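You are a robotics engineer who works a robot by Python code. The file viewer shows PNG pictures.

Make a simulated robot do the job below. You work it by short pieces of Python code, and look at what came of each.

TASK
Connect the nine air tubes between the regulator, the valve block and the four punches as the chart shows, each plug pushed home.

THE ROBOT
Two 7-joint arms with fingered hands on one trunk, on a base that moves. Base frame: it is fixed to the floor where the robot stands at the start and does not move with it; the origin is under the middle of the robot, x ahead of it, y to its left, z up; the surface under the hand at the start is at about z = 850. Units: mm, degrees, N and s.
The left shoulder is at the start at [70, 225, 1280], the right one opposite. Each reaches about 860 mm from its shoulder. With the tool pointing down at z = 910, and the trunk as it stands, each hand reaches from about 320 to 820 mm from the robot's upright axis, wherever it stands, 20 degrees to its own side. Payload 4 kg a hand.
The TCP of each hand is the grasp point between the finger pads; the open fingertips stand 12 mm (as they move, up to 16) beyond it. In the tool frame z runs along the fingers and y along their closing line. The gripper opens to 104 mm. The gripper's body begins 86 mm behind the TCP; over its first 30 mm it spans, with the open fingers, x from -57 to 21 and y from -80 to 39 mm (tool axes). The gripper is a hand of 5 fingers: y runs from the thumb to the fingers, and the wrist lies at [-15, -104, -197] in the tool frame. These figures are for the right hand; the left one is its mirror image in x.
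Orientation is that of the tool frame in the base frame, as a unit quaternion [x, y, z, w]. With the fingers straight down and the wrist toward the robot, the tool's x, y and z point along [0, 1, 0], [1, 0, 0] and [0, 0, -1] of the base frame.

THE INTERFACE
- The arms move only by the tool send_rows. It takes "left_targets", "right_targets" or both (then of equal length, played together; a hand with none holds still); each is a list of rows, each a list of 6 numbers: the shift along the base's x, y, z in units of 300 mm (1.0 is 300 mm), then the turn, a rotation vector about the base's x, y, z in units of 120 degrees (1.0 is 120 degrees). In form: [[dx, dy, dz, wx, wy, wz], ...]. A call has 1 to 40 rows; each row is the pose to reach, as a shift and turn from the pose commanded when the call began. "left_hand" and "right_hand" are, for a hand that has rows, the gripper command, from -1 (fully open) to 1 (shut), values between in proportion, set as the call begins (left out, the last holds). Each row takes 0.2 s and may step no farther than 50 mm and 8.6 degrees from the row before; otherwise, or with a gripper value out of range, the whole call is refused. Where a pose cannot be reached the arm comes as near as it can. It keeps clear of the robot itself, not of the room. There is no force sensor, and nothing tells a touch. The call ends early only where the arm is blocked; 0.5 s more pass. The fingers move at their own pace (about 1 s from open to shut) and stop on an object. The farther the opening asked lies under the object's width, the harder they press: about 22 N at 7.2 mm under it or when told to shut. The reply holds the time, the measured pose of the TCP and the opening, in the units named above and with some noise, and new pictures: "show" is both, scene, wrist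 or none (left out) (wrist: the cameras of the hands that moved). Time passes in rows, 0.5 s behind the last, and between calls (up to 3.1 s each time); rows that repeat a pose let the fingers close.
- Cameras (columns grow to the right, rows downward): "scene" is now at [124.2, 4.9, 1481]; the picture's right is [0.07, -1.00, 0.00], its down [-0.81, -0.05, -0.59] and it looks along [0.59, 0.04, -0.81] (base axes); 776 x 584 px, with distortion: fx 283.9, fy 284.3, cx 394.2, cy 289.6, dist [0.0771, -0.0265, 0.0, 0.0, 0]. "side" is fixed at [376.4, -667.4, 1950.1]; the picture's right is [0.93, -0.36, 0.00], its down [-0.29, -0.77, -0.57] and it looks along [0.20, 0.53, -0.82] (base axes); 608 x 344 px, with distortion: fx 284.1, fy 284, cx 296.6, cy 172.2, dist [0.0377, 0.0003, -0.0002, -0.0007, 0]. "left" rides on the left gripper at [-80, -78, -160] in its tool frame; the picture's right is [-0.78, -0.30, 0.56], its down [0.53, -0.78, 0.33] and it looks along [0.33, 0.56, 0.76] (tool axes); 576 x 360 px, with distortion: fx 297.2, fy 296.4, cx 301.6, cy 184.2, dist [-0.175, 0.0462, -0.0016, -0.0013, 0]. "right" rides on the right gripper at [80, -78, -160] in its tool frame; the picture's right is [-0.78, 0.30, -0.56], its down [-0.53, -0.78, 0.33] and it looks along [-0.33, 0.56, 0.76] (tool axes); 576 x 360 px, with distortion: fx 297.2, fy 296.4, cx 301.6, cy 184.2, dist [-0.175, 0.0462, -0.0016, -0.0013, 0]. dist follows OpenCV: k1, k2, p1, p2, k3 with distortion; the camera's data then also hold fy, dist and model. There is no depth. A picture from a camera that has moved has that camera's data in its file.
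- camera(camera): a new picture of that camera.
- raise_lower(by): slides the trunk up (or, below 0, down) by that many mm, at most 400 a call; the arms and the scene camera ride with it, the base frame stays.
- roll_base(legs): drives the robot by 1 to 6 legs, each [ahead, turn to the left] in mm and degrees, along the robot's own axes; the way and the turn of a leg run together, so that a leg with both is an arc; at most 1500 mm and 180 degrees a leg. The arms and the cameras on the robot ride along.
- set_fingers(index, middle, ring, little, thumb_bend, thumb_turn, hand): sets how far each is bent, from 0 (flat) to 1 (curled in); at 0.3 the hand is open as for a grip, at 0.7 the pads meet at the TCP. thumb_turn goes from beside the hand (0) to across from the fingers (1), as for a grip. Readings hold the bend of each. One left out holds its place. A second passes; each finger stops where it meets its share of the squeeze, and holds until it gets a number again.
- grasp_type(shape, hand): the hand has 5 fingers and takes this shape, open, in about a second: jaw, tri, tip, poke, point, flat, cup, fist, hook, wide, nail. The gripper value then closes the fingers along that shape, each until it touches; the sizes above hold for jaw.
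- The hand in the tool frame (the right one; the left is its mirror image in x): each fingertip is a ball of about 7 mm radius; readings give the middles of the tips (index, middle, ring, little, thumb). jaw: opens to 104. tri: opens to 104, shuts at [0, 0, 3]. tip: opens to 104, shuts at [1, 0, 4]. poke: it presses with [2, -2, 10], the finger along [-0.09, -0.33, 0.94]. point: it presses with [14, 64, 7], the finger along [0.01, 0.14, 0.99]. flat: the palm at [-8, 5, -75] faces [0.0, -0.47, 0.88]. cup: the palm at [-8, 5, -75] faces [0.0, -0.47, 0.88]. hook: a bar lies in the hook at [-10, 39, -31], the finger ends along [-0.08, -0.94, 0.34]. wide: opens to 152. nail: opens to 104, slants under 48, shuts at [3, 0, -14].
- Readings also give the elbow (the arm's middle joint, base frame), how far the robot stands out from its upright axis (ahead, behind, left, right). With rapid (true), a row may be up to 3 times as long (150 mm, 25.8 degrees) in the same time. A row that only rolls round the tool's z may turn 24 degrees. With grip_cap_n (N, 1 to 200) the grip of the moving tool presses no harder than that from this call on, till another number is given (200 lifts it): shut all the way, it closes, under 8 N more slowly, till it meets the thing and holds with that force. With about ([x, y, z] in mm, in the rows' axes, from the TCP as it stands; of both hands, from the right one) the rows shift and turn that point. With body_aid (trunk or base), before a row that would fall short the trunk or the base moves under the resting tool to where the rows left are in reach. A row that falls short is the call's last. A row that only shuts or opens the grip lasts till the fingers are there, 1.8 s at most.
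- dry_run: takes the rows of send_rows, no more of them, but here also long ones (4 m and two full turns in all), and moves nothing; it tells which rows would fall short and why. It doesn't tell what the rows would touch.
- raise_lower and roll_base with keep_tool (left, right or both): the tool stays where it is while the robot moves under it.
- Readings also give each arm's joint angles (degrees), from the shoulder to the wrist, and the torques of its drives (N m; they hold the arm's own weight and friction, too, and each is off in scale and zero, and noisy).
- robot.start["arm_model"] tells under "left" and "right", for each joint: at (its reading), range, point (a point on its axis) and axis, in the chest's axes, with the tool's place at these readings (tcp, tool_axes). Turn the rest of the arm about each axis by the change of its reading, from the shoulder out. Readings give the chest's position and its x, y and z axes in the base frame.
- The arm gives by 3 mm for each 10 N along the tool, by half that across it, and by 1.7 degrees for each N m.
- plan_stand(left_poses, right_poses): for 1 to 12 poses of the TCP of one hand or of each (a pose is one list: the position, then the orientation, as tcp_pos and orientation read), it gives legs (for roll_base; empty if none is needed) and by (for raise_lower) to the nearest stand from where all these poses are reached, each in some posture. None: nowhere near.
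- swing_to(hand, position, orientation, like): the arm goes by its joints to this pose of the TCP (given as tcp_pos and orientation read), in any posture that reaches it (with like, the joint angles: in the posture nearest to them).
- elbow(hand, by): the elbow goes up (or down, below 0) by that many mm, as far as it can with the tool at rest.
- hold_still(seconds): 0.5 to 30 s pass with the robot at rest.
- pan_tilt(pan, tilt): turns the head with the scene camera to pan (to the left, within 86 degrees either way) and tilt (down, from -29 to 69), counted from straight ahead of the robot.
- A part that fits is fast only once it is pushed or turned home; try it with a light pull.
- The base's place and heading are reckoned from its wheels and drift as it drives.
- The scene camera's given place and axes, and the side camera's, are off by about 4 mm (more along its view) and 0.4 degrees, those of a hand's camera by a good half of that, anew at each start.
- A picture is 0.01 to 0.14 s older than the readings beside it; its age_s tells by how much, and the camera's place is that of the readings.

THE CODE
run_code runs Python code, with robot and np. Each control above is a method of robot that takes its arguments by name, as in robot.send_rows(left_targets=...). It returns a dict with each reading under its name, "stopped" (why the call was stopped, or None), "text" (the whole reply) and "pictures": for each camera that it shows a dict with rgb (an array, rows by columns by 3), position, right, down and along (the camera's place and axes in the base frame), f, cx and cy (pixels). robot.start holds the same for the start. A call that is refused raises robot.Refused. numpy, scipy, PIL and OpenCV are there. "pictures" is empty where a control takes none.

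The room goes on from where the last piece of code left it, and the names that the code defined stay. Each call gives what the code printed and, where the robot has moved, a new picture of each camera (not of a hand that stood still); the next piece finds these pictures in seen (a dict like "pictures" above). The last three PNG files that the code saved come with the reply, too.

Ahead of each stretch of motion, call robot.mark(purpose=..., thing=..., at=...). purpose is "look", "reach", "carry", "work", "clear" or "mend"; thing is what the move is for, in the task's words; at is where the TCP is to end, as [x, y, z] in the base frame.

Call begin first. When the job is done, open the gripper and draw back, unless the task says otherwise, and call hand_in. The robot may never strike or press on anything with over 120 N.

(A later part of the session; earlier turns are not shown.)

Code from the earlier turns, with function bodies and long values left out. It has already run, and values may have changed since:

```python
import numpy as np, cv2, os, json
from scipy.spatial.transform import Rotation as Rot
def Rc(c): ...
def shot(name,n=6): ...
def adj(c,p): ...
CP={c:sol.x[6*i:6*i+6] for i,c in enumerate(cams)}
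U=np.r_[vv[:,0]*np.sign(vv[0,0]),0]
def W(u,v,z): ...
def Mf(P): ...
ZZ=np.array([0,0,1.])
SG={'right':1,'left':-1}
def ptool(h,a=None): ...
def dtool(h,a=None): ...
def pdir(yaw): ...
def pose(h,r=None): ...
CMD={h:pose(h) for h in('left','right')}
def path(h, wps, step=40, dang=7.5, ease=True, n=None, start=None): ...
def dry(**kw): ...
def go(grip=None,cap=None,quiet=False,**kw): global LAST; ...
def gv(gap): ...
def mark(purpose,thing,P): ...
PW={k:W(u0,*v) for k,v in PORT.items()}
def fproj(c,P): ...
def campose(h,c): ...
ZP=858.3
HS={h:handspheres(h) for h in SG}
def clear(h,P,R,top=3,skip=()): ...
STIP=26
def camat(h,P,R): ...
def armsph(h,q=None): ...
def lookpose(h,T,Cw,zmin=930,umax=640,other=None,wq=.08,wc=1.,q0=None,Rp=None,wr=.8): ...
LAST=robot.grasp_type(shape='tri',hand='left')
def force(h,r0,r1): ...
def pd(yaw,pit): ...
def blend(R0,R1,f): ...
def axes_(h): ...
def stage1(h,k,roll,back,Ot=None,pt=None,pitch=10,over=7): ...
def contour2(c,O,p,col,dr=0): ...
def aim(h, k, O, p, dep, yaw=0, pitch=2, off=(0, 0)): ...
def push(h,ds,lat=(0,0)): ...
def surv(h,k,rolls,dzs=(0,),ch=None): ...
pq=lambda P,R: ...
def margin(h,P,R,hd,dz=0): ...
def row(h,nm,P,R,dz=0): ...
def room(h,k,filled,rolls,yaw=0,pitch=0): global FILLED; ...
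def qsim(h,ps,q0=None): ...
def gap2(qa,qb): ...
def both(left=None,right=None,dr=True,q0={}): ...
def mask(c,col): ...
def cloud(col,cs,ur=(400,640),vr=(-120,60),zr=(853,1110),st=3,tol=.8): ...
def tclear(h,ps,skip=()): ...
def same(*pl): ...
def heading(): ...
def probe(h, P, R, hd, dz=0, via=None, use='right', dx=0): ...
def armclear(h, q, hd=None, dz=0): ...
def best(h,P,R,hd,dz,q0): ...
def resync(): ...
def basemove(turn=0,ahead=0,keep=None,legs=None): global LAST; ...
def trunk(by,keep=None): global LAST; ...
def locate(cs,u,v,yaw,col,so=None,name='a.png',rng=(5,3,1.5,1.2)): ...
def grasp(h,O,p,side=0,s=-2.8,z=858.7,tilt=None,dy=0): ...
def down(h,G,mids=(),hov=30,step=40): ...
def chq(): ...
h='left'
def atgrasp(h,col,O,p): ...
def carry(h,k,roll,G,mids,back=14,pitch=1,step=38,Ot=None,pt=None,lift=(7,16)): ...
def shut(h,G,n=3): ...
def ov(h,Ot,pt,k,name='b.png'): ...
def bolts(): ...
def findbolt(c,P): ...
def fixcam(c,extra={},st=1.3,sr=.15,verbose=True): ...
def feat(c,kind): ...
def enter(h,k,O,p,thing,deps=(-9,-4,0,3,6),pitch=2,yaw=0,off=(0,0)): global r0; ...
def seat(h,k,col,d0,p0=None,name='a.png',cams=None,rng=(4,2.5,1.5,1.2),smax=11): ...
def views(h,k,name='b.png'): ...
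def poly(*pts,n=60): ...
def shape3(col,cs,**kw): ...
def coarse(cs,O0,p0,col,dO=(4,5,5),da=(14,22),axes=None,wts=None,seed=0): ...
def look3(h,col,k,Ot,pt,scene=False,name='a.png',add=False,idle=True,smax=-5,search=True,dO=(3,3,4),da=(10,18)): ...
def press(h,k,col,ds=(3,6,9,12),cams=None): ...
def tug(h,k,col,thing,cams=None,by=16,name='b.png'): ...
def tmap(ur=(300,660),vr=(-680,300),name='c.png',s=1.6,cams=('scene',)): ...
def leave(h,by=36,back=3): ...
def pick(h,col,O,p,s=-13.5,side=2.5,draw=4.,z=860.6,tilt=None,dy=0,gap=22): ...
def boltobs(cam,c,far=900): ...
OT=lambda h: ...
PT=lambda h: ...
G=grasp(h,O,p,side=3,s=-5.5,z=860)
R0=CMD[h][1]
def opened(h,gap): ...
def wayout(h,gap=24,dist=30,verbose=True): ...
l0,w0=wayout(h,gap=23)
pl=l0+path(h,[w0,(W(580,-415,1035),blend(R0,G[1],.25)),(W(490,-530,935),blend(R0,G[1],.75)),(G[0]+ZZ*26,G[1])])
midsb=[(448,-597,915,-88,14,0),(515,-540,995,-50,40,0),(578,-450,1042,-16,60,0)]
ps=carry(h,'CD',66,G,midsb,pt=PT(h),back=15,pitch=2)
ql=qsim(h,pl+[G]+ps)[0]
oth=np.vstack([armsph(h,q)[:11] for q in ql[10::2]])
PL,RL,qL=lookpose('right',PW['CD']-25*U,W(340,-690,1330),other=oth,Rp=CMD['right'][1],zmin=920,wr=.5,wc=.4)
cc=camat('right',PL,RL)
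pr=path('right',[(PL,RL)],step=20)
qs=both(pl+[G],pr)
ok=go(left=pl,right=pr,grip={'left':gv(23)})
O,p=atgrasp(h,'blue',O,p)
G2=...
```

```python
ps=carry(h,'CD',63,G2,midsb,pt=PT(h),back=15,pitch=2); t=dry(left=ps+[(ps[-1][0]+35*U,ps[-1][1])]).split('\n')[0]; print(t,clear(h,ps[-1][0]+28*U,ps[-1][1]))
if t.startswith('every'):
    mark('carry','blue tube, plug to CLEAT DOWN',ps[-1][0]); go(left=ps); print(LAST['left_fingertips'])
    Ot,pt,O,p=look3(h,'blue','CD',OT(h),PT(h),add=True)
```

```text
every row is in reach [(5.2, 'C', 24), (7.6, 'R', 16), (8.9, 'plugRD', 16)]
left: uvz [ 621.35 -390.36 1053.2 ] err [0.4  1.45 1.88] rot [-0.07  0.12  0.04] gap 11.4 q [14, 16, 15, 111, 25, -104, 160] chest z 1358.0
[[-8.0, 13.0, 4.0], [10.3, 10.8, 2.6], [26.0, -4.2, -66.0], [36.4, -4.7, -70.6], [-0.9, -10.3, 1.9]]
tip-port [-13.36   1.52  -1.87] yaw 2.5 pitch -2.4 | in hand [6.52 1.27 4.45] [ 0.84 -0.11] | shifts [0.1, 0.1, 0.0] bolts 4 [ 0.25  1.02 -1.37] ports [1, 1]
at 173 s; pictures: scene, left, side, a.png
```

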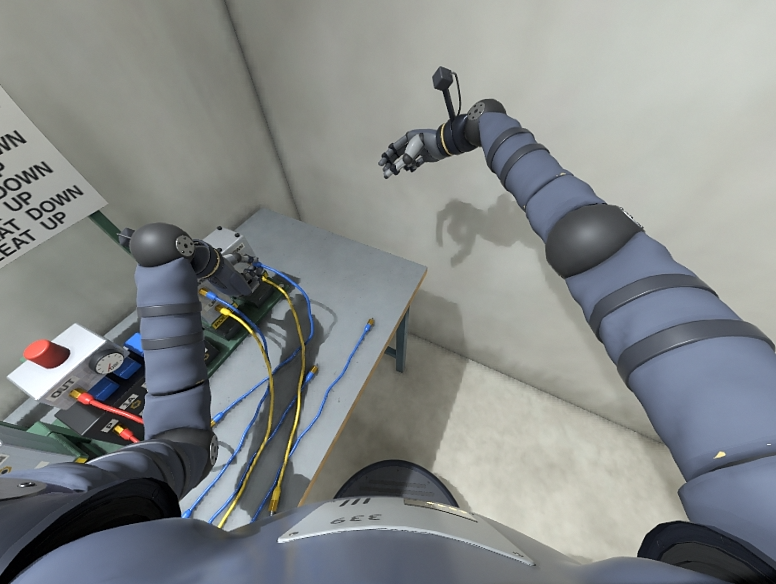

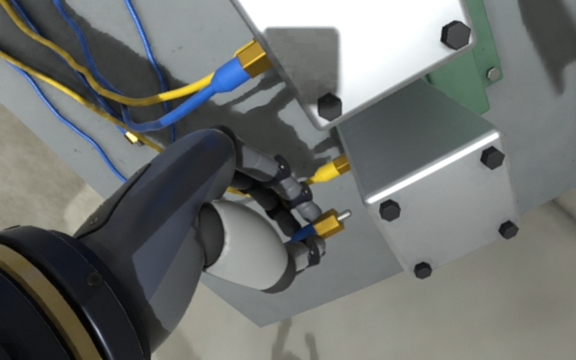

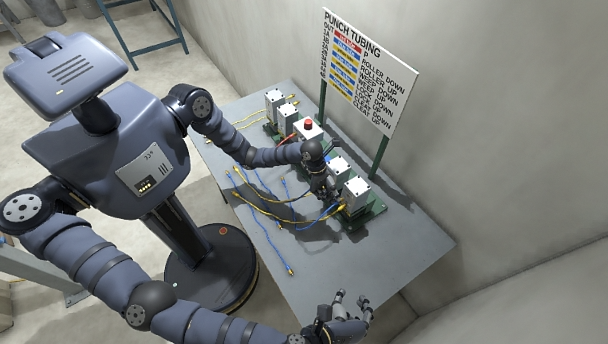

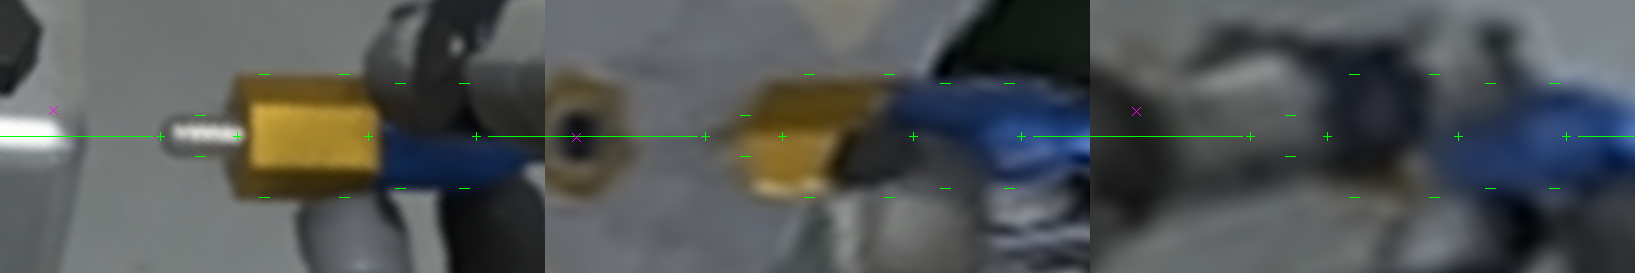

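```python
enter(h,'CD',O,p,'blue tube, plug into CLEAT DOWN',deps=(-8,-3,1,4.5,8),pitch=1,yaw=.5); d,O,p=seat(h,'CD','blue',4,cams=['left','right'])
```

```text
left: uvz [ 639.51 -391.38 1050.4 ] err [-3.2   0.09 -0.78] rot [-0.04  0.34 -0.37] gap 10.8 q [14, 18, 15, 108, 25, -101, 156] chest z 1357.2
F [0.83 5.47 2.92] [[-7.3, 12.3, 3.8], [10.8, 10.6, 2.1], [26.0, -4.2, -66.0], [36.4, -4.7, -70.6], [-0.1, -10.8, 2.5]]
depth 3.7 miss [-0.1 -0.4] yaw 2.5 pitch 2.9
at 175 s; pictures: scene, left, side, a.png
```

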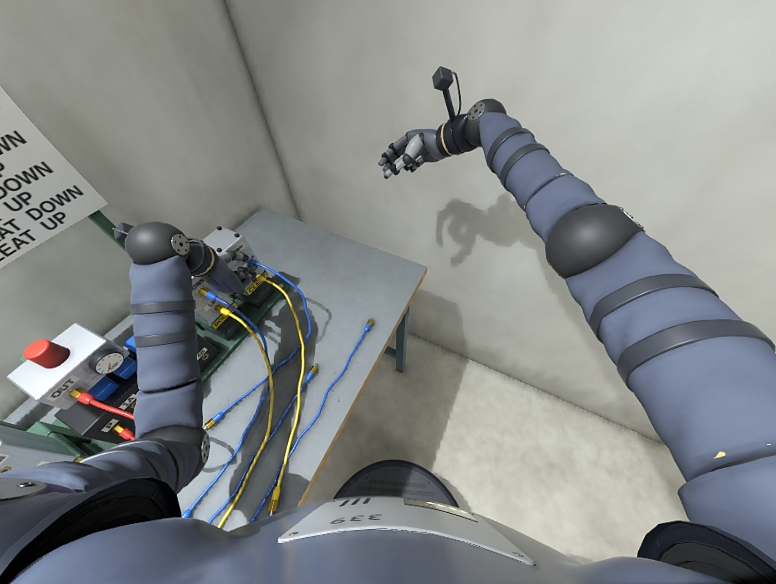

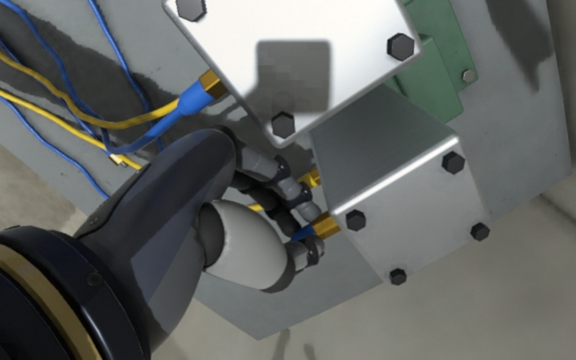

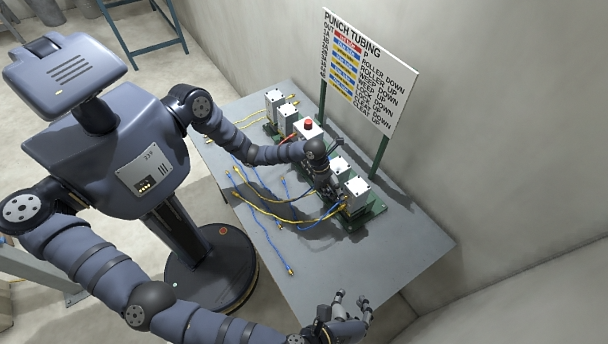

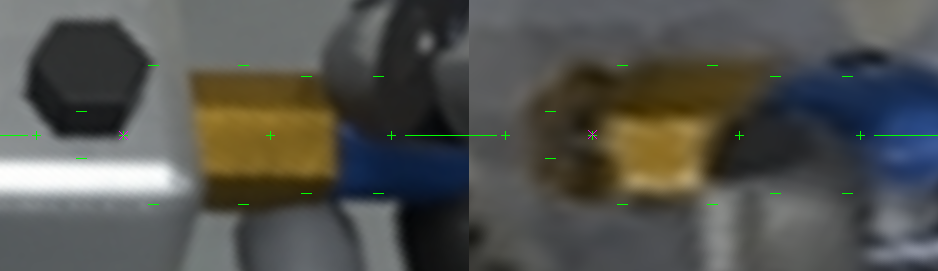

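```python
d,O,p=press(h,'CD','blue',ds=(3.5,7,10.5,14),cams=['left','right'])
if d>8.3: tug(h,'CD','blue','blue tube, light pull at CLEAT DOWN',cams=['left','right'],by=18)
```

```text
left: uvz [ 650.69 -386.91 1053.1 ] err [-6.03  4.57  1.92] rot [ 0.04  0.63 -0.55] gap 7.9 q [15, 19, 16, 107, 26, -101, 154] chest z 1358.7
F [10.34  8.12  0.07] [[-8.3, 8.4, 2.5], [9.4, 8.1, 1.8], [26.0, -4.2, -66.0], [36.4, -4.7, -70.6], [6.2, -3.2, -1.0]]
depth 6.0 miss [-0.4 -0.5] yaw 8.3 pitch 4.8
at 176 s; pictures: scene, left, side, a.png
```

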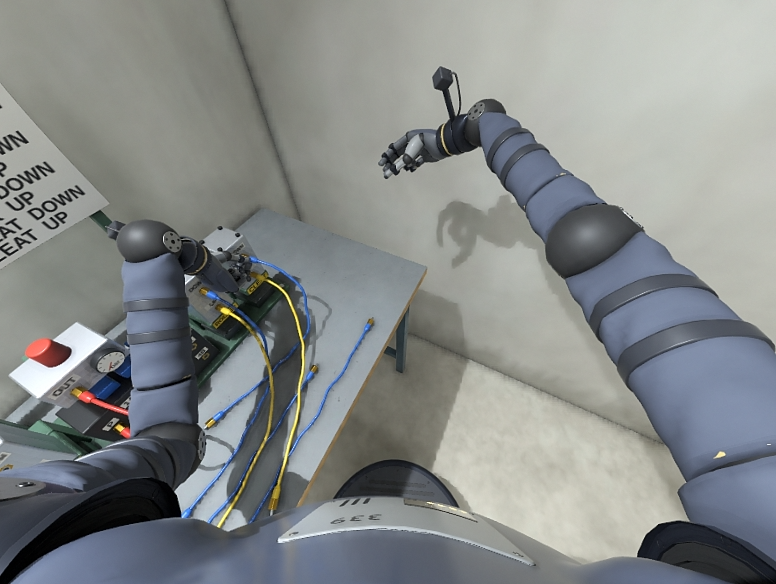

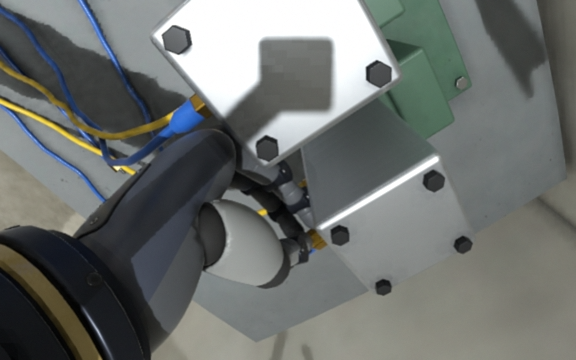

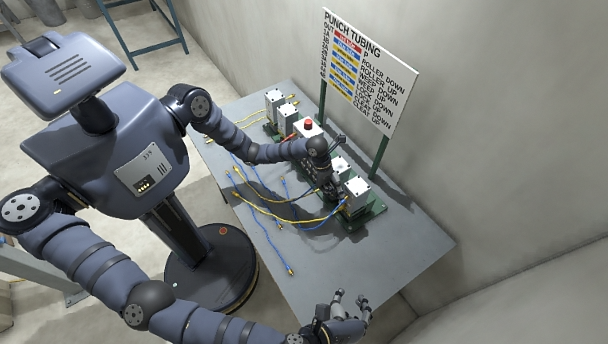

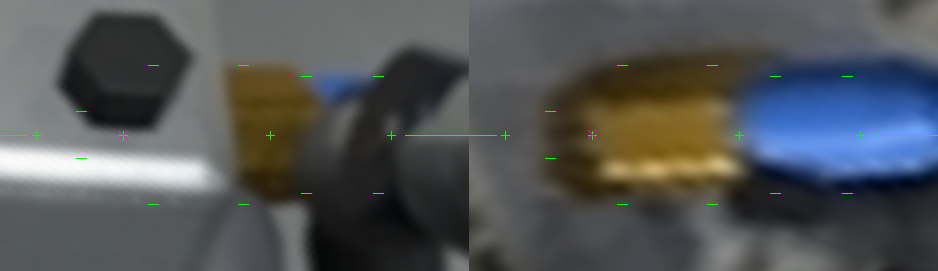

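```python
def regrip(h,k,col,back,deeper=1.,y=1.,thing='',cams=None):
    P,R=CMD[h]; P2=P-back*U+deeper*(R@dtool(h))+y*R[:,1]; mark('mend',thing,P2)
    go(**{h:[((P+P2)/2,R),(P2,R)]},grip=gv(23)); print(LAST[h+'_fingertips'])
    d,O,p=seat(h,k,col,5,cams=cams); c=shot(h,2); c0=adj(c,CP[h]); cF,n=fixcam(c0,verbose=False); Pc,Rc_=campose(h,c); Pc=Pc+cF['position']-c0['position']
    print('in hand now',axes_(h)@Rc_.T@(O-Pc),'if straight',axes_(h)@Rc_.T@(PW[k]+U*(d-STIP)-Pc)); return d,O,p
d,O,p=regrip(h,'CD','blue',25,thing='blue tube, plug in CLEAT DOWN',cams=['left','right']); views(h,'CD')
```

```text
left: uvz [ 630.76 -392.18 1051.  ] err [-1.   -0.27  1.17] rot [-0.07  0.11 -0.09] gap 22.8 q [14, 18, 14, 110, 24, -101, 157] chest z 1357.2
[[-9.7, 18.0, 4.1], [8.5, 19.1, 4.4], [25.2, -5.9, -57.2], [37.5, -7.1, -63.5], [-1.3, -21.0, 2.6]]
depth 5.8 miss [-0.  -0.2] yaw 5.5 pitch 4.9
in hand now [17.33  0.53  3.84] if straight [17.21 -0.35  1.23]
at 177 s; pictures: scene, left, side, a.png, b.png
```

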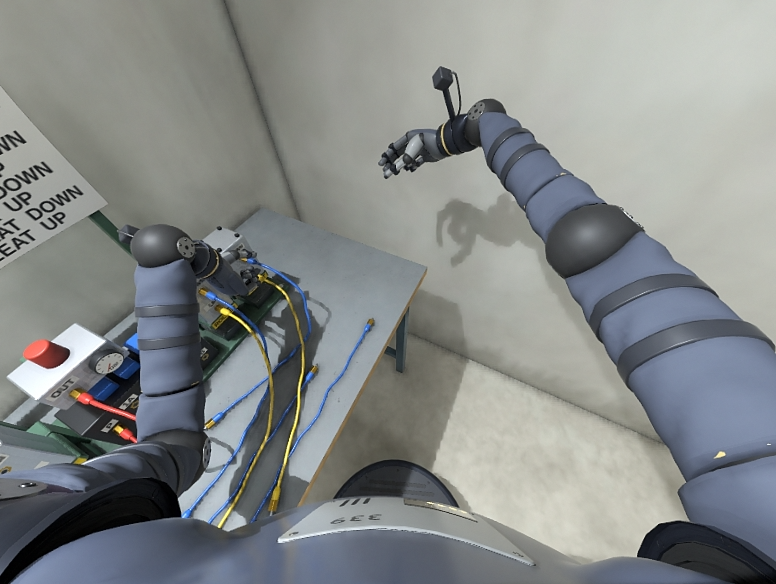

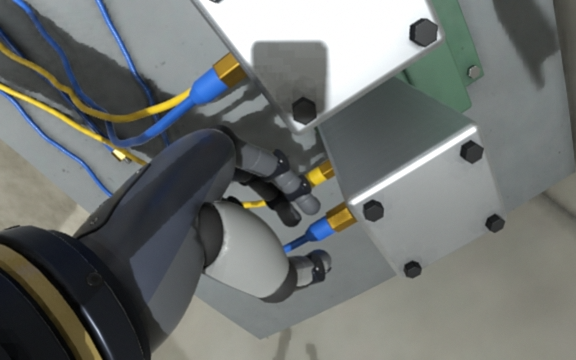

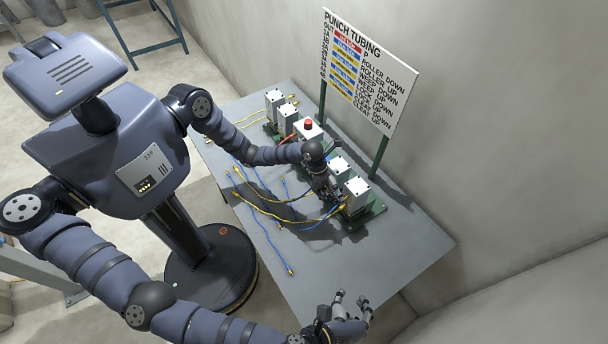

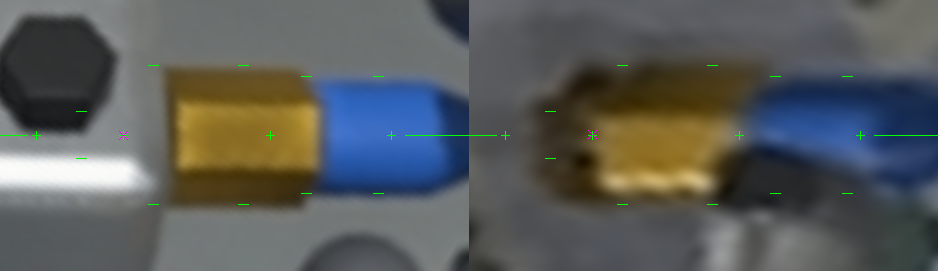

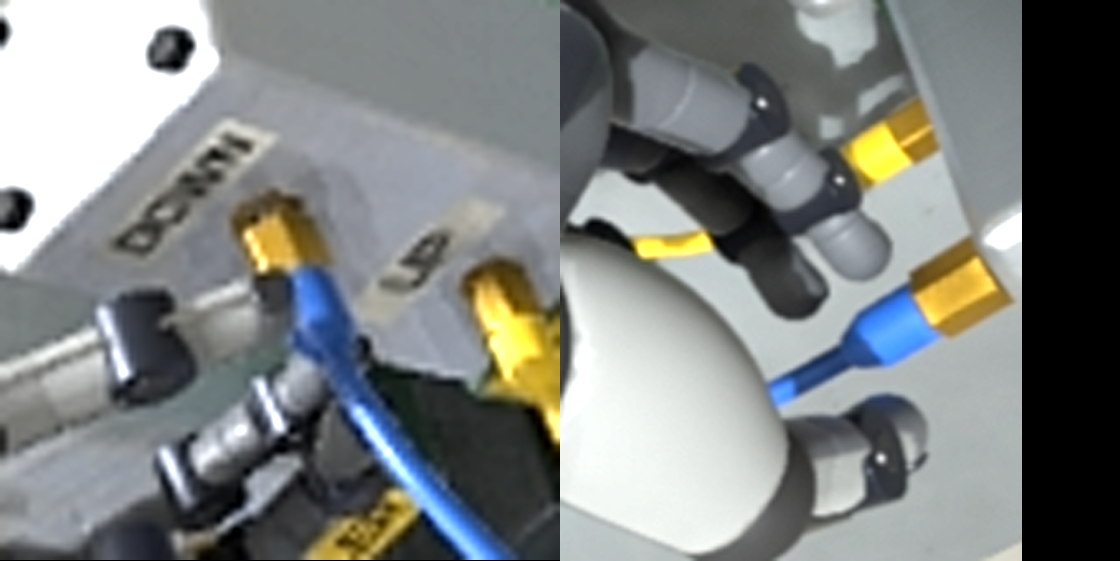

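```python
P,R=CMD[h]; dv=R@dtool(h); P1=P+2.5*U+2*dv+1*R[:,1]; r0=LAST; mark('work','blue tube, plug into CLEAT DOWN',P1+18*U)
go(left=[(P1,R)],quiet=True)
go(left=[(P1,R),(P1,R)]+[(P1+x*U-y*dv,R) for x,y in((3,1.5),(6.5,2.5),(10,3),(13.5,3),(17,3))],grip=1); print('F',force(h,r0,LAST),LAST['left_fingertips']); d,O,p=seat(h,'CD','blue',8,cams=['left','right']); views(h,'CD')
```

```text
left: uvz [ 643.15 -388.68 1049.  ] err [-8.12  1.89 -0.4 ] rot [ 0.21  0.82 -0.67] gap 0.2 q [14, 19, 15, 108, 26, -101, 155] chest z 1357.7
F [16.06  5.59 -0.7 ] [[-3.9, 5.2, 4.3], [8.9, 3.3, 3.4], [25.1, -6.2, -64.0], [37.0, -5.7, -69.0], [2.6, -5.9, 1.2]]
depth 6.9 miss [0. 0.] yaw 7.1 pitch -1.7
at 181 s; pictures: scene, left, side, a.png, b.png
```

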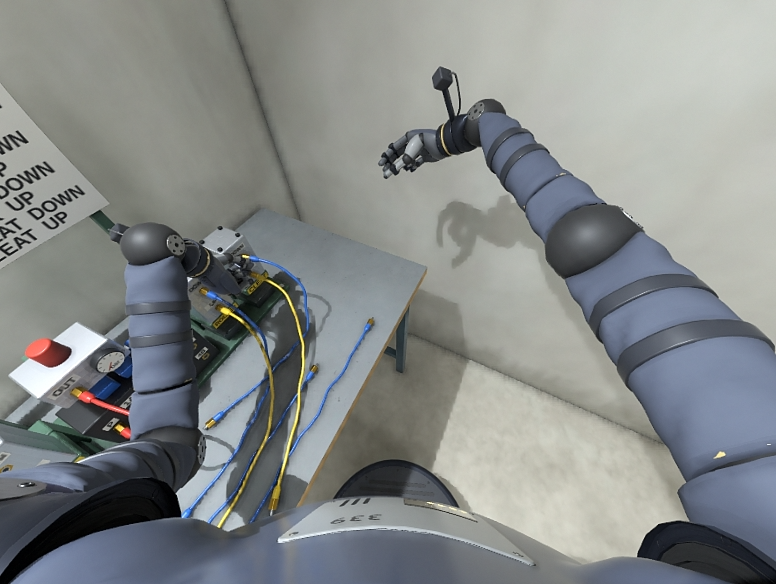

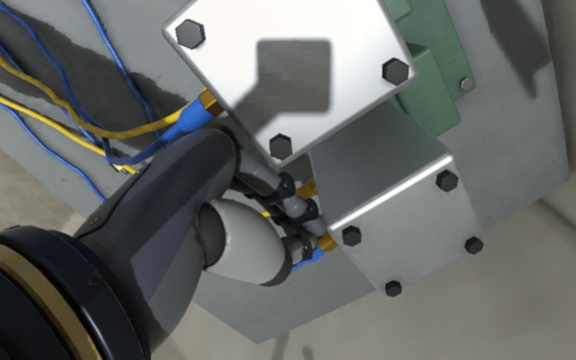

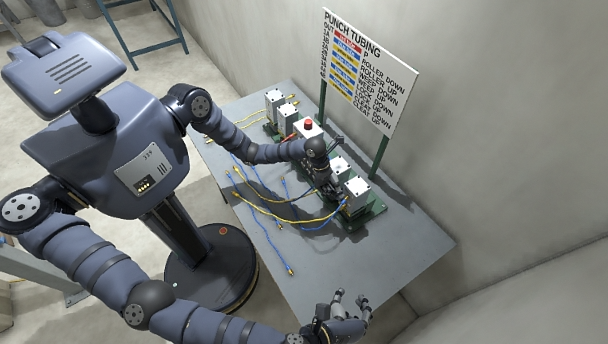

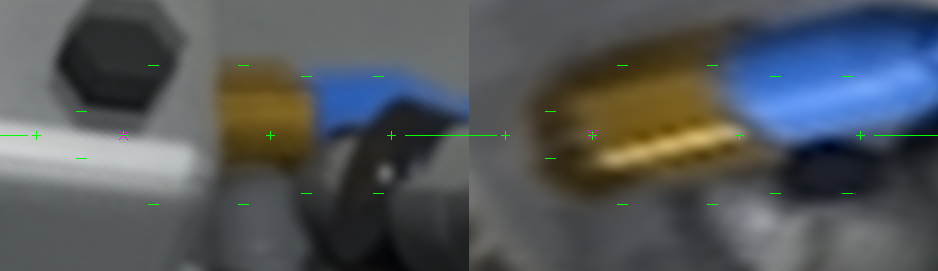

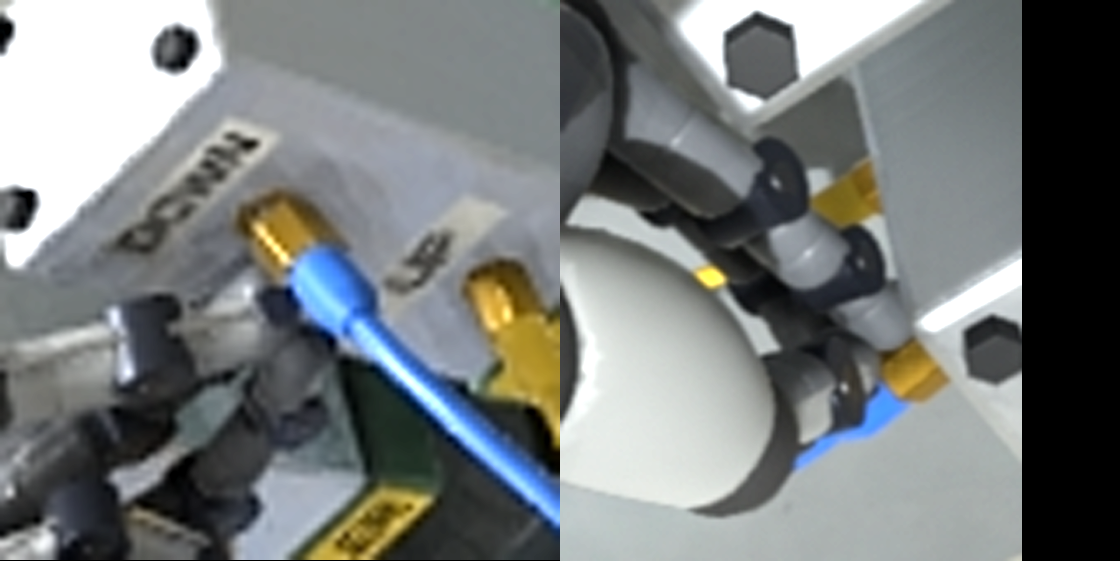

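```python
def truepose(h):
    c=shot(h,3); c0=adj(c,CP[h]); cF,n=fixcam(c0,st=3,sr=.3,verbose=False); P,R=campose(h,c); Q=Rc(cF).T@Rc(c0)
    return cF['position']+Q@(P-c0['position']),Q@R,n
Pt,Rt,n=truepose(h); print('loaded: true-cmd',Mf(Pt-CMD[h][0]),n,'axis in hand',axes_(h)@Rt.T@(PW['CD']-20*U-Pt))
P,R=CMD[h]; P2=P1+1.5*dv; mark('mend','blue tube, plug in CLEAT DOWN',P2)
go(left=[(P-9*U,R),(P2,R)],grip=gv(24))
Pt,Rt,n=truepose(h); print('free: true-cmd',Mf(Pt-CMD[h][0]),n)
d,O,p=seat(h,'CD','blue',5.5,p0=pd(6,5),cams=['left','right']); print('in hand',axes_(h)@Rt.T@(O-Pt),'at -15',axes_(h)@Rt.T@(O-15*p-Pt),'if straight',axes_(h)@Rt.T@(PW['CD']+U*(d-STIP)-Pt),[(axes_(h)@np.array(LAST['left_fingertips'][i])).round(1) for i in(0,1,4)]); views(h,'CD')
```

```text
loaded: true-cmd [-4.74  5.29  0.75] 4 axis in hand [ 2.1  -4.32  8.13]
left: uvz [ 633.47 -394.8  1048.6 ] err [-0.86 -0.23  1.25] rot [-0.07  0.05 -0.19] gap 25.2 q [14, 18, 14, 109, 24, -100, 157] chest z 1358.4
free: true-cmd [-0.4  -0.75  0.59] 5
depth 4.5 miss [-0.  -0.3] yaw 7.2 pitch 9.9
in hand [13.54  0.98  2.55] at -15 [-1.19  2.05  5.18] if straight [13.17 -1.37 -1.65] [array([ 9.3, 20.5,  3.1]), array([-7.8, 19.2,  5.1]), array([  0.1, -21.6,   3. ])]
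at 182 s; pictures: scene, left, side, a.png, b.png
```

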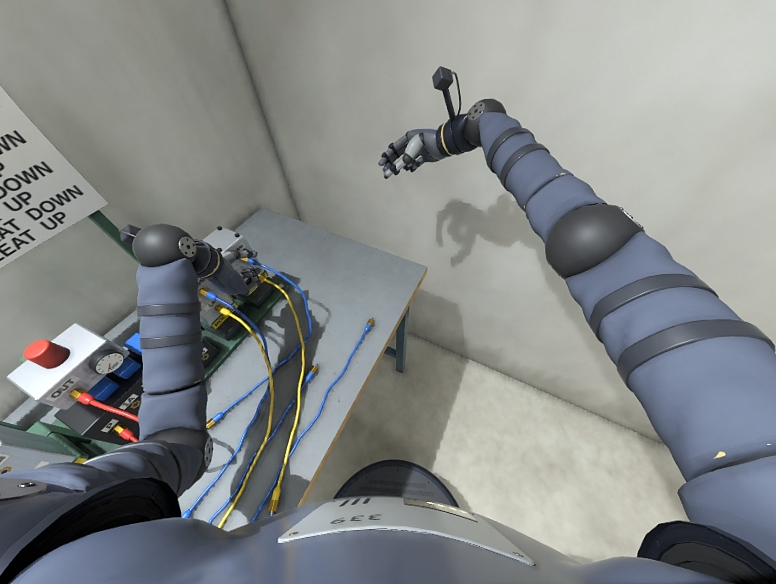

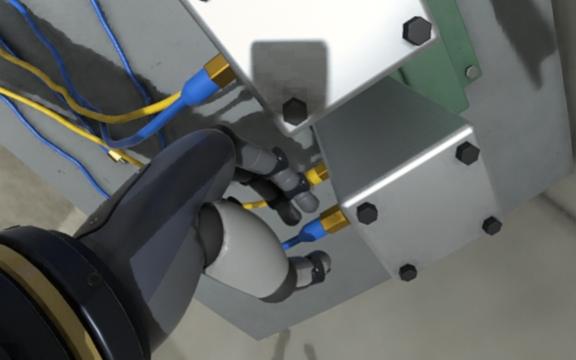

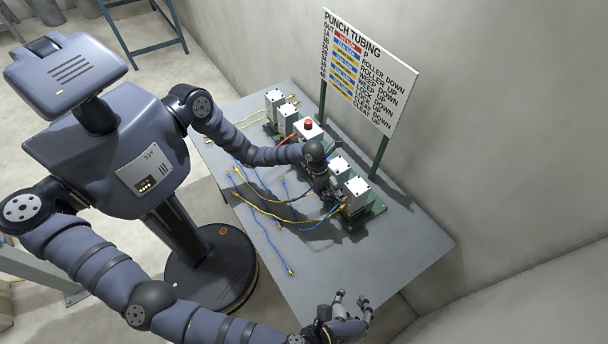

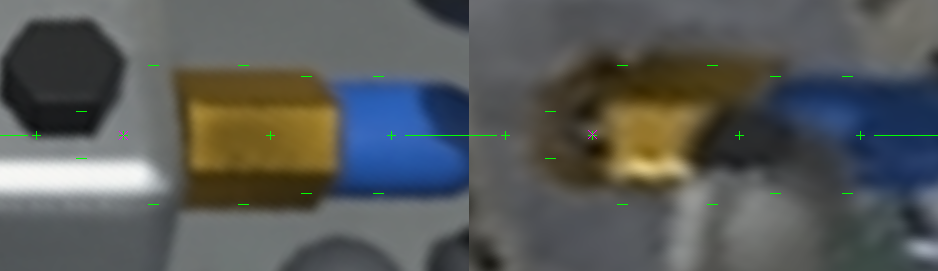

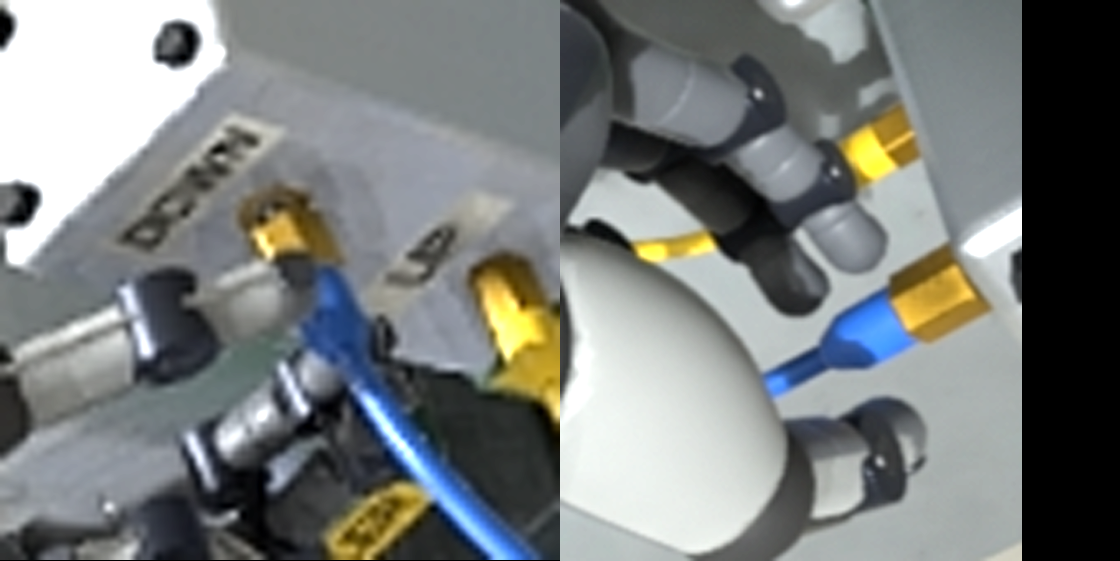

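```python
def status(h,k,col,d0,p0=None,cams=None):
    Pt,Rt,n=truepose(h); print('true-cmd',Mf(Pt-CMD[h][0]),n,'F',force(h,r0,LAST),[(axes_(h)@np.array(LAST[h+'_fingertips'][i])).round(1) for i in(0,1,4)])
    d,O,p=seat(h,k,col,d0,p0=p0,cams=cams); print('in hand',axes_(h)@Rt.T@(O-Pt),'at -15',axes_(h)@Rt.T@(O-15*p-Pt),'if straight',axes_(h)@Rt.T@(PW[k]+U*(d-STIP)-Pt)); return d,O,p
P,R=CMD[h]; yv=R[:,1]; P1=P+2.2*dv+2*yv-1*U; r0=LAST; mark('work','blue tube, plug into CLEAT DOWN',P1+18*U)
go(left=[(P1,R)],quiet=True)
go(left=[(P1,R),(P1,R)]+[(P1+x*U-y*dv-z*yv,R) for x,y,z in((1.5,2,1.5),(4,3.5,2.5),(7,3.5,2.5))],grip=1); d,O,p=status(h,'CD','blue',5,pd(3,4),['left','right']); views(h,'CD')
```

```text
left: uvz [ 633.99 -393.79 1048.3 ] err [-6.31 -0.14 -0.09] rot [ 0.12  0.37 -0.52] gap 3.8 q [14, 18, 14, 108, 24, -101, 156] chest z 1357.9
true-cmd [-5.   -2.03 -1.18] 5 F [7.34 6.59 2.11] [array([9. , 9.7, 3.7]), array([-11.6,   5.4,   5.5]), array([ -0.6, -12.9,   2.8])]
depth 4.5 miss [ 0.2 -0.3] yaw 6.5 pitch 4.2
in hand [12.05 -1.31  0.42] at -15 [-2.82 -1.5   2.4 ] if straight [11.87 -1.9  -2.44]
at 185 s; pictures: scene, left, side, a.png, b.png
```

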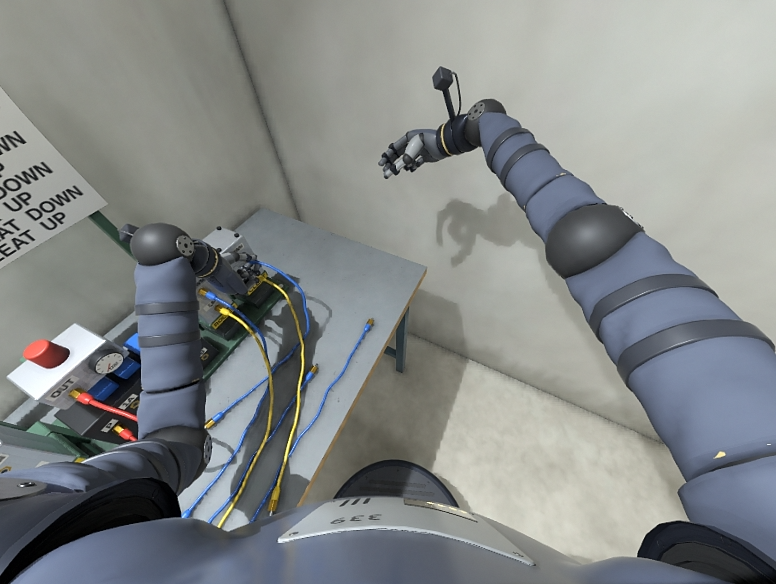

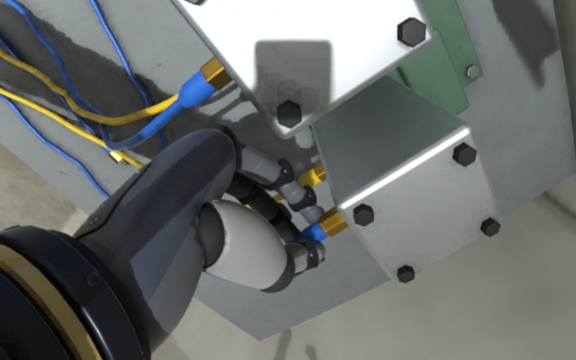

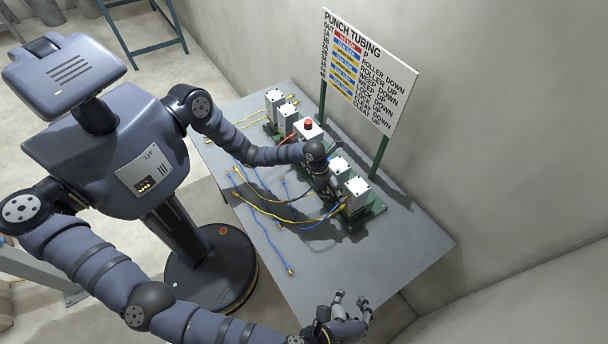

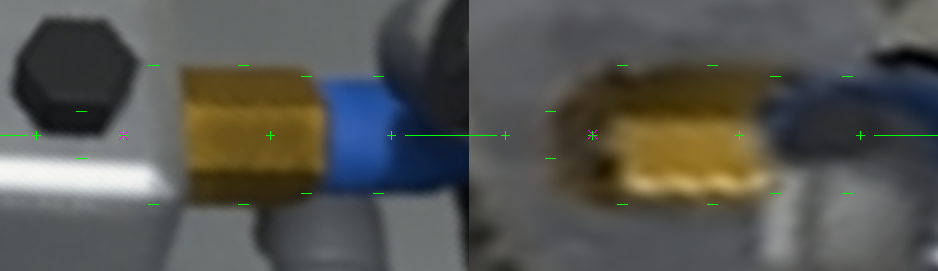

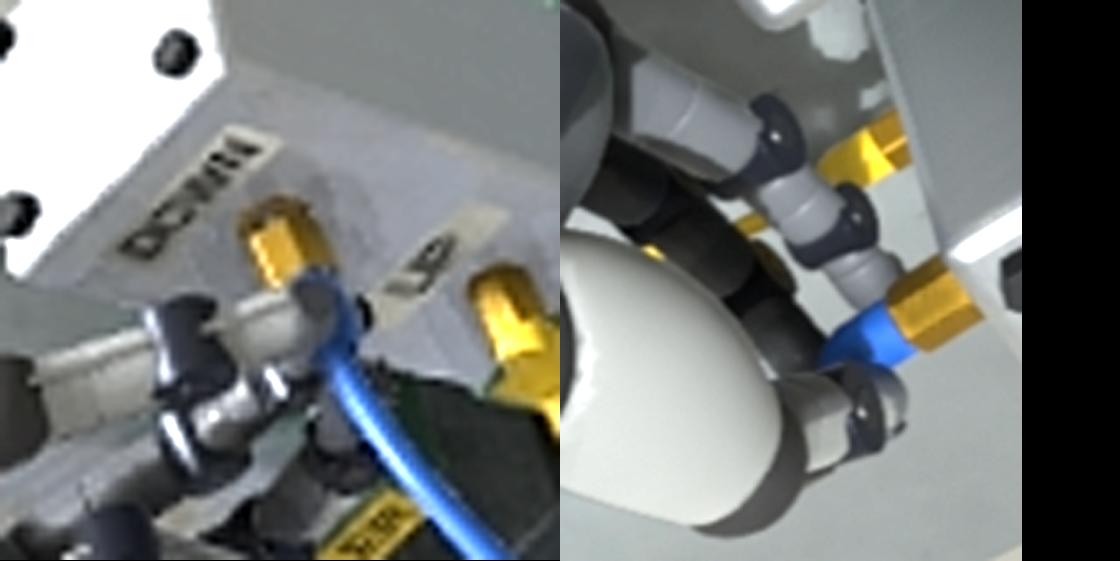

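```python
P,R=CMD[h]; go(left=[(P+x*U-y*dv,R) for x,y in((2,1.5),(5,2),(8,2))]); d,O,p=status(h,'CD','blue',6,pd(3,3),['left','right']); views(h,'CD')
```

```text
left: uvz [ 636.52 -391.98 1048.4 ] err [-11.75  -0.11  -0.9 ] rot [ 0.22  0.64 -0.96] gap 0.8 q [14, 18, 15, 108, 25, -101, 155] chest z 1358.0
true-cmd [-11.61  -1.71  -0.89] 4 F [15.93 15.53  3.44] [array([9. , 9.7, 3.7]), array([-7.8,  5.4,  4.6]), array([ -0.2, -14. ,   2.7])]
depth 6.7 miss [ 0.2 -0.1] yaw 5.4 pitch 2.2
in hand [12.75 -1.7   1.67] at -15 [-2.15 -2.23  3.29] if straight [12.64 -1.76 -0.13]
at 186 s; pictures: scene, side, a.png, b.png
```

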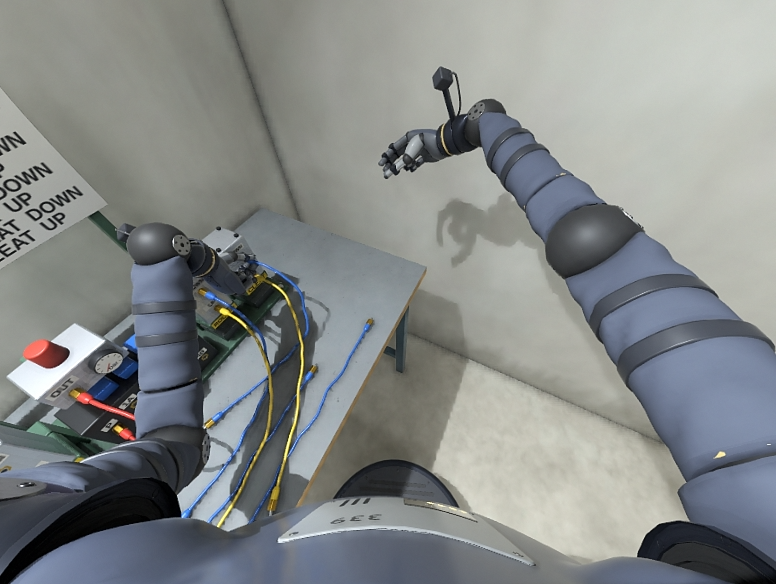

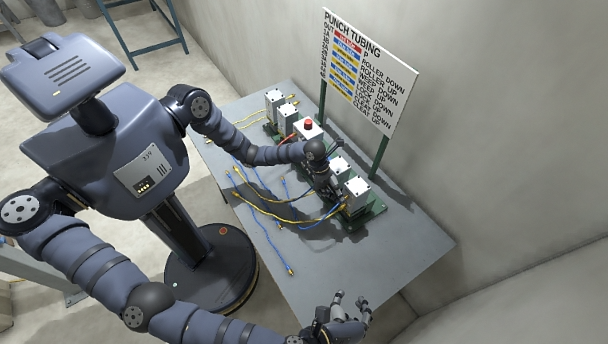

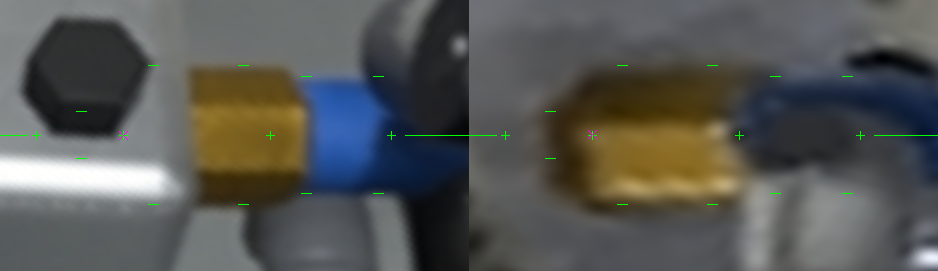

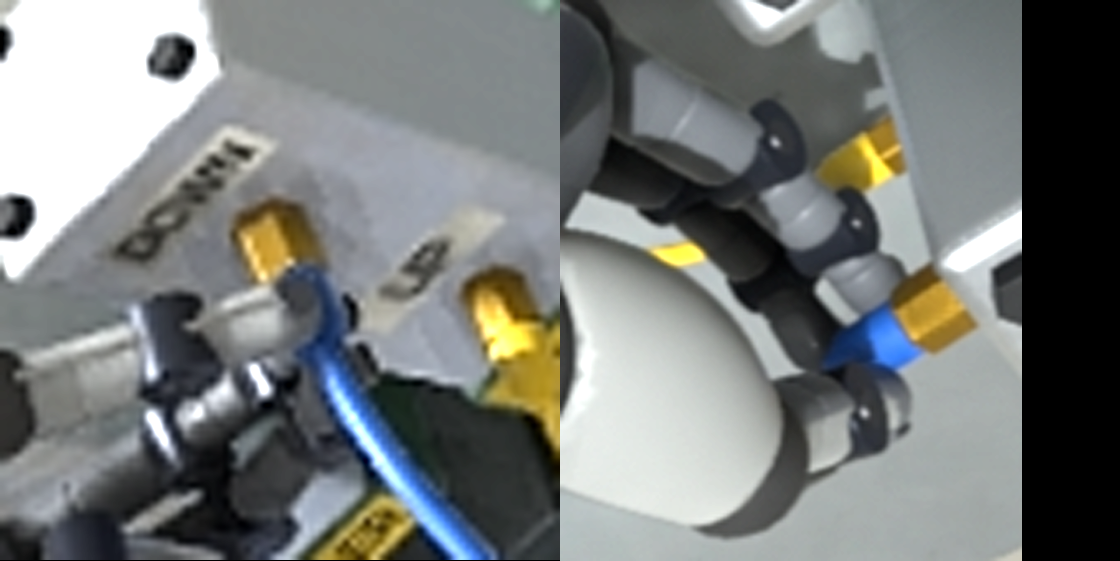

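```python
P,R=CMD[h]; go(left=[(P+x*U-y*dv,R) for x,y in((2.5,.4),(5,.6))]); d,O,p=status(h,'CD','blue',8.5,pd(2,1),['left','right'])
if d>8.5: tug(h,'CD','blue','blue tube, light pull at CLEAT DOWN',cams=['left','right'],by=19)
```

```text
left: uvz [ 640.55 -391.3  1048.3 ] err [-12.71   0.03  -1.27] rot [ 0.22  0.64 -0.96] gap 0.7 q [15, 19, 15, 107, 26, -101, 154] chest z 1357.6
true-cmd [-13.05  -0.72  -0.58] 4 F [16.57 15.99  3.85] [array([9.4, 8. , 2.7]), array([-7.8,  5.4,  4.6]), array([ -0.6, -13. ,   3.1])]
depth 10.0 miss [ 0.3 -0.1] yaw 3.5 pitch 1.6
in hand [12.5  -1.81  2.29] at -15 [-2.44 -2.27  3.47] if straight [12.46 -1.95  1.44]
left: uvz [ 638.42 -390.74 1048.8 ] err [ 4.16  0.59 -0.77] rot [-0.07  0.17  0.  ] gap 0.6 q [14, 18, 14, 110, 25, -101, 157] chest z 1357.8
F [ 0.26 -4.27  0.68]
depth 10.9 miss [-0.4 -0.5] yaw 3.0 pitch 2.2
at 188 s; pictures: scene, right, side, a.png, b.png
```

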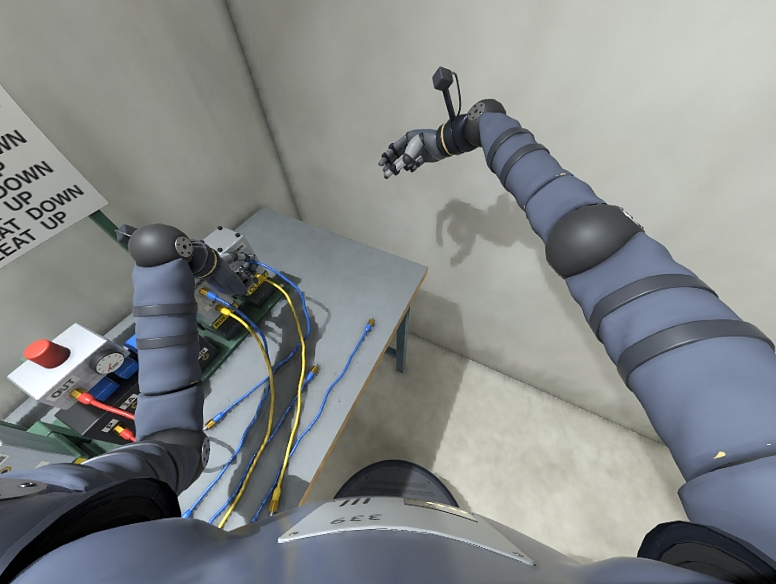

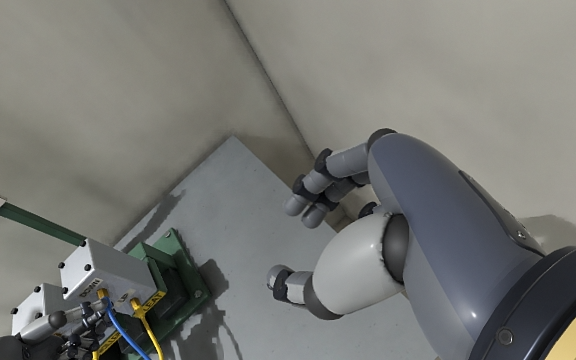

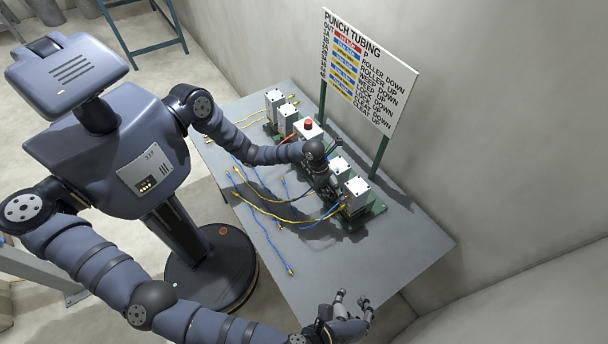

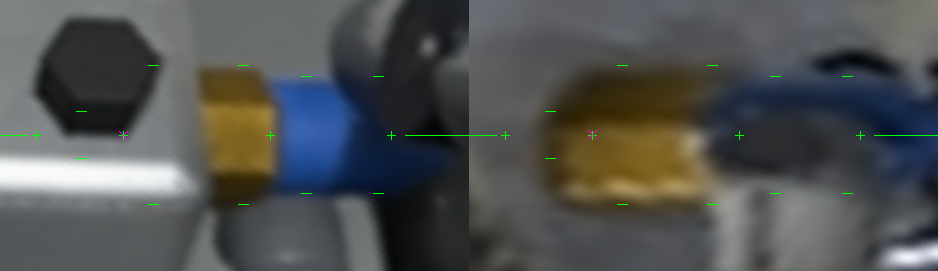

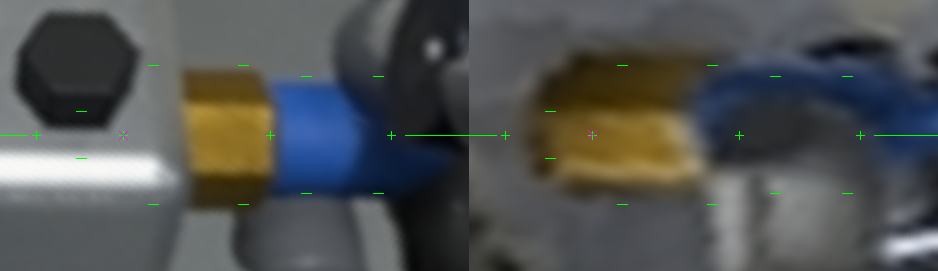

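```python
def PI(h,k,ro,dep=14): return stage1(h,k,ro,-dep,OT(h),ptool(h),0)
def PK(h,u,v,y): return grasp(h,W(u,v,ZP),pdir(y),s=-5.5,z=857)
jobs=[('right','Y3l',PK('right',412,78,92)),('right','B1',PI('right','B1',62,20)),('right','Y4l',PK('right',346,-30,115)),('right','B4',PI('right','B4',25,20)),('right','Ba_l',PK('right',565,-100,78)),('right','A4',PI('right','A4',25,20)),
 ('left','Y2n',PK('left',376,304,-180)),('left','B3',PI('left','B3',17,20)),('left','Y1n',PK('left',381,348,-180)),('left','B2',PI('left','B2',2,20)),('right','Bb_l',PK('right',487,54,88)),('right','A1',PI('right','A1',62,20))]
for hd,dz in((0,0),(0,-80),(0,-130),(-6,-80),(-6,-130),(6,-80)):
    print(hd,dz,[(nm,probe(h_,*T,hd,dz,use='left'),int(margin(h_,*T,hd,dz+79)[0])) for h_,nm,T in jobs])
```

```text
0 0 [('Y3l', 'ok', 19), ('B1', 'ok', 22), ('Y4l', 'B194', 28), ('B4', 'x11', 27), ('Ba_l', 'ok', 37), ('A4', 'x11', 20), ('Y2n', 'x211', 43), ('B3', 'x127', 10), ('Y1n', 'x211', 49), ('B2', 'x155', 6), ('Bb_l', 'ok', 19), ('A1', 'ok', 25)]
0 -80 [('Y3l', 'ok', 16), ('B1', 'ok', 25), ('Y4l', 'B194', 14), ('B4', 'x11', 17), ('Ba_l', 'ok', 36), ('A4', 'x11', 16), ('Y2n', 'x211', 20), ('B3', 'x127', 10), ('Y1n', 'x211', 37), ('B2', 'x155', 7), ('Bb_l', 'ok', 19), ('A1', 'ok', 26)]
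0 -130 [('Y3l', 'ok', 14), ('B1', 'ok', 25), ('Y4l', 'B194', 7), ('B4', 'x11', 16), ('Ba_l', 'ok', 31), ('A4', 'x11', 15), ('Y2n', 'x211', 24), ('B3', 'x127', 8), ('Y1n', 'x211', 31), ('B2', 'x155', 7), ('Bb_l', 'ok', 18), ('A1', 'ok', 21)]
-6 -80 [('Y3l', 'ok', 13), ('B1', 'ok', 17), ('Y4l', 'B198', 17), ('B4', 'ok', 19), ('Ba_l', 'ok', 32), ('A4', 'ok', 16), ('Y2n', 'x210', 30), ('B3', 'x137', 7), ('Y1n', 'x210', 37), ('B2', 'x161', 5), ('Bb_l', 'ok', 14), ('A1', 'ok', 18)]
-6 -130 [('Y3l', 'ok', 12), ('B1', 'ok', 18), ('Y4l', 'B198', 10), ('B4', 'ok', 16), ('Ba_l', 'ok', 34), ('A4', 'ok', 15), ('Y2n', 'x210', 24), ('B3', 'x137', 4), ('Y1n', 'x210', 31), ('B2', 'x161', 1), ('Bb_l', 'ok', 14), ('A1', 'ok', 18)]
6 -80 [('Y3l', 'ok', 19), ('B1', 'ok', 33), ('Y4l', 'B194', 12), ('B4', 'x47', 17), ('Ba_l', 'ok', 36), ('A4', 'x47', 15), ('Y2n', 'x212', 32), ('B3', 'x116', 5), ('Y1n', 'x212', 32), ('B2', 'x147', 1), ('Bb_l', 'ok', 25), ('A1', 'ok', 26)]
at 188 s; pictures: scene, side
```

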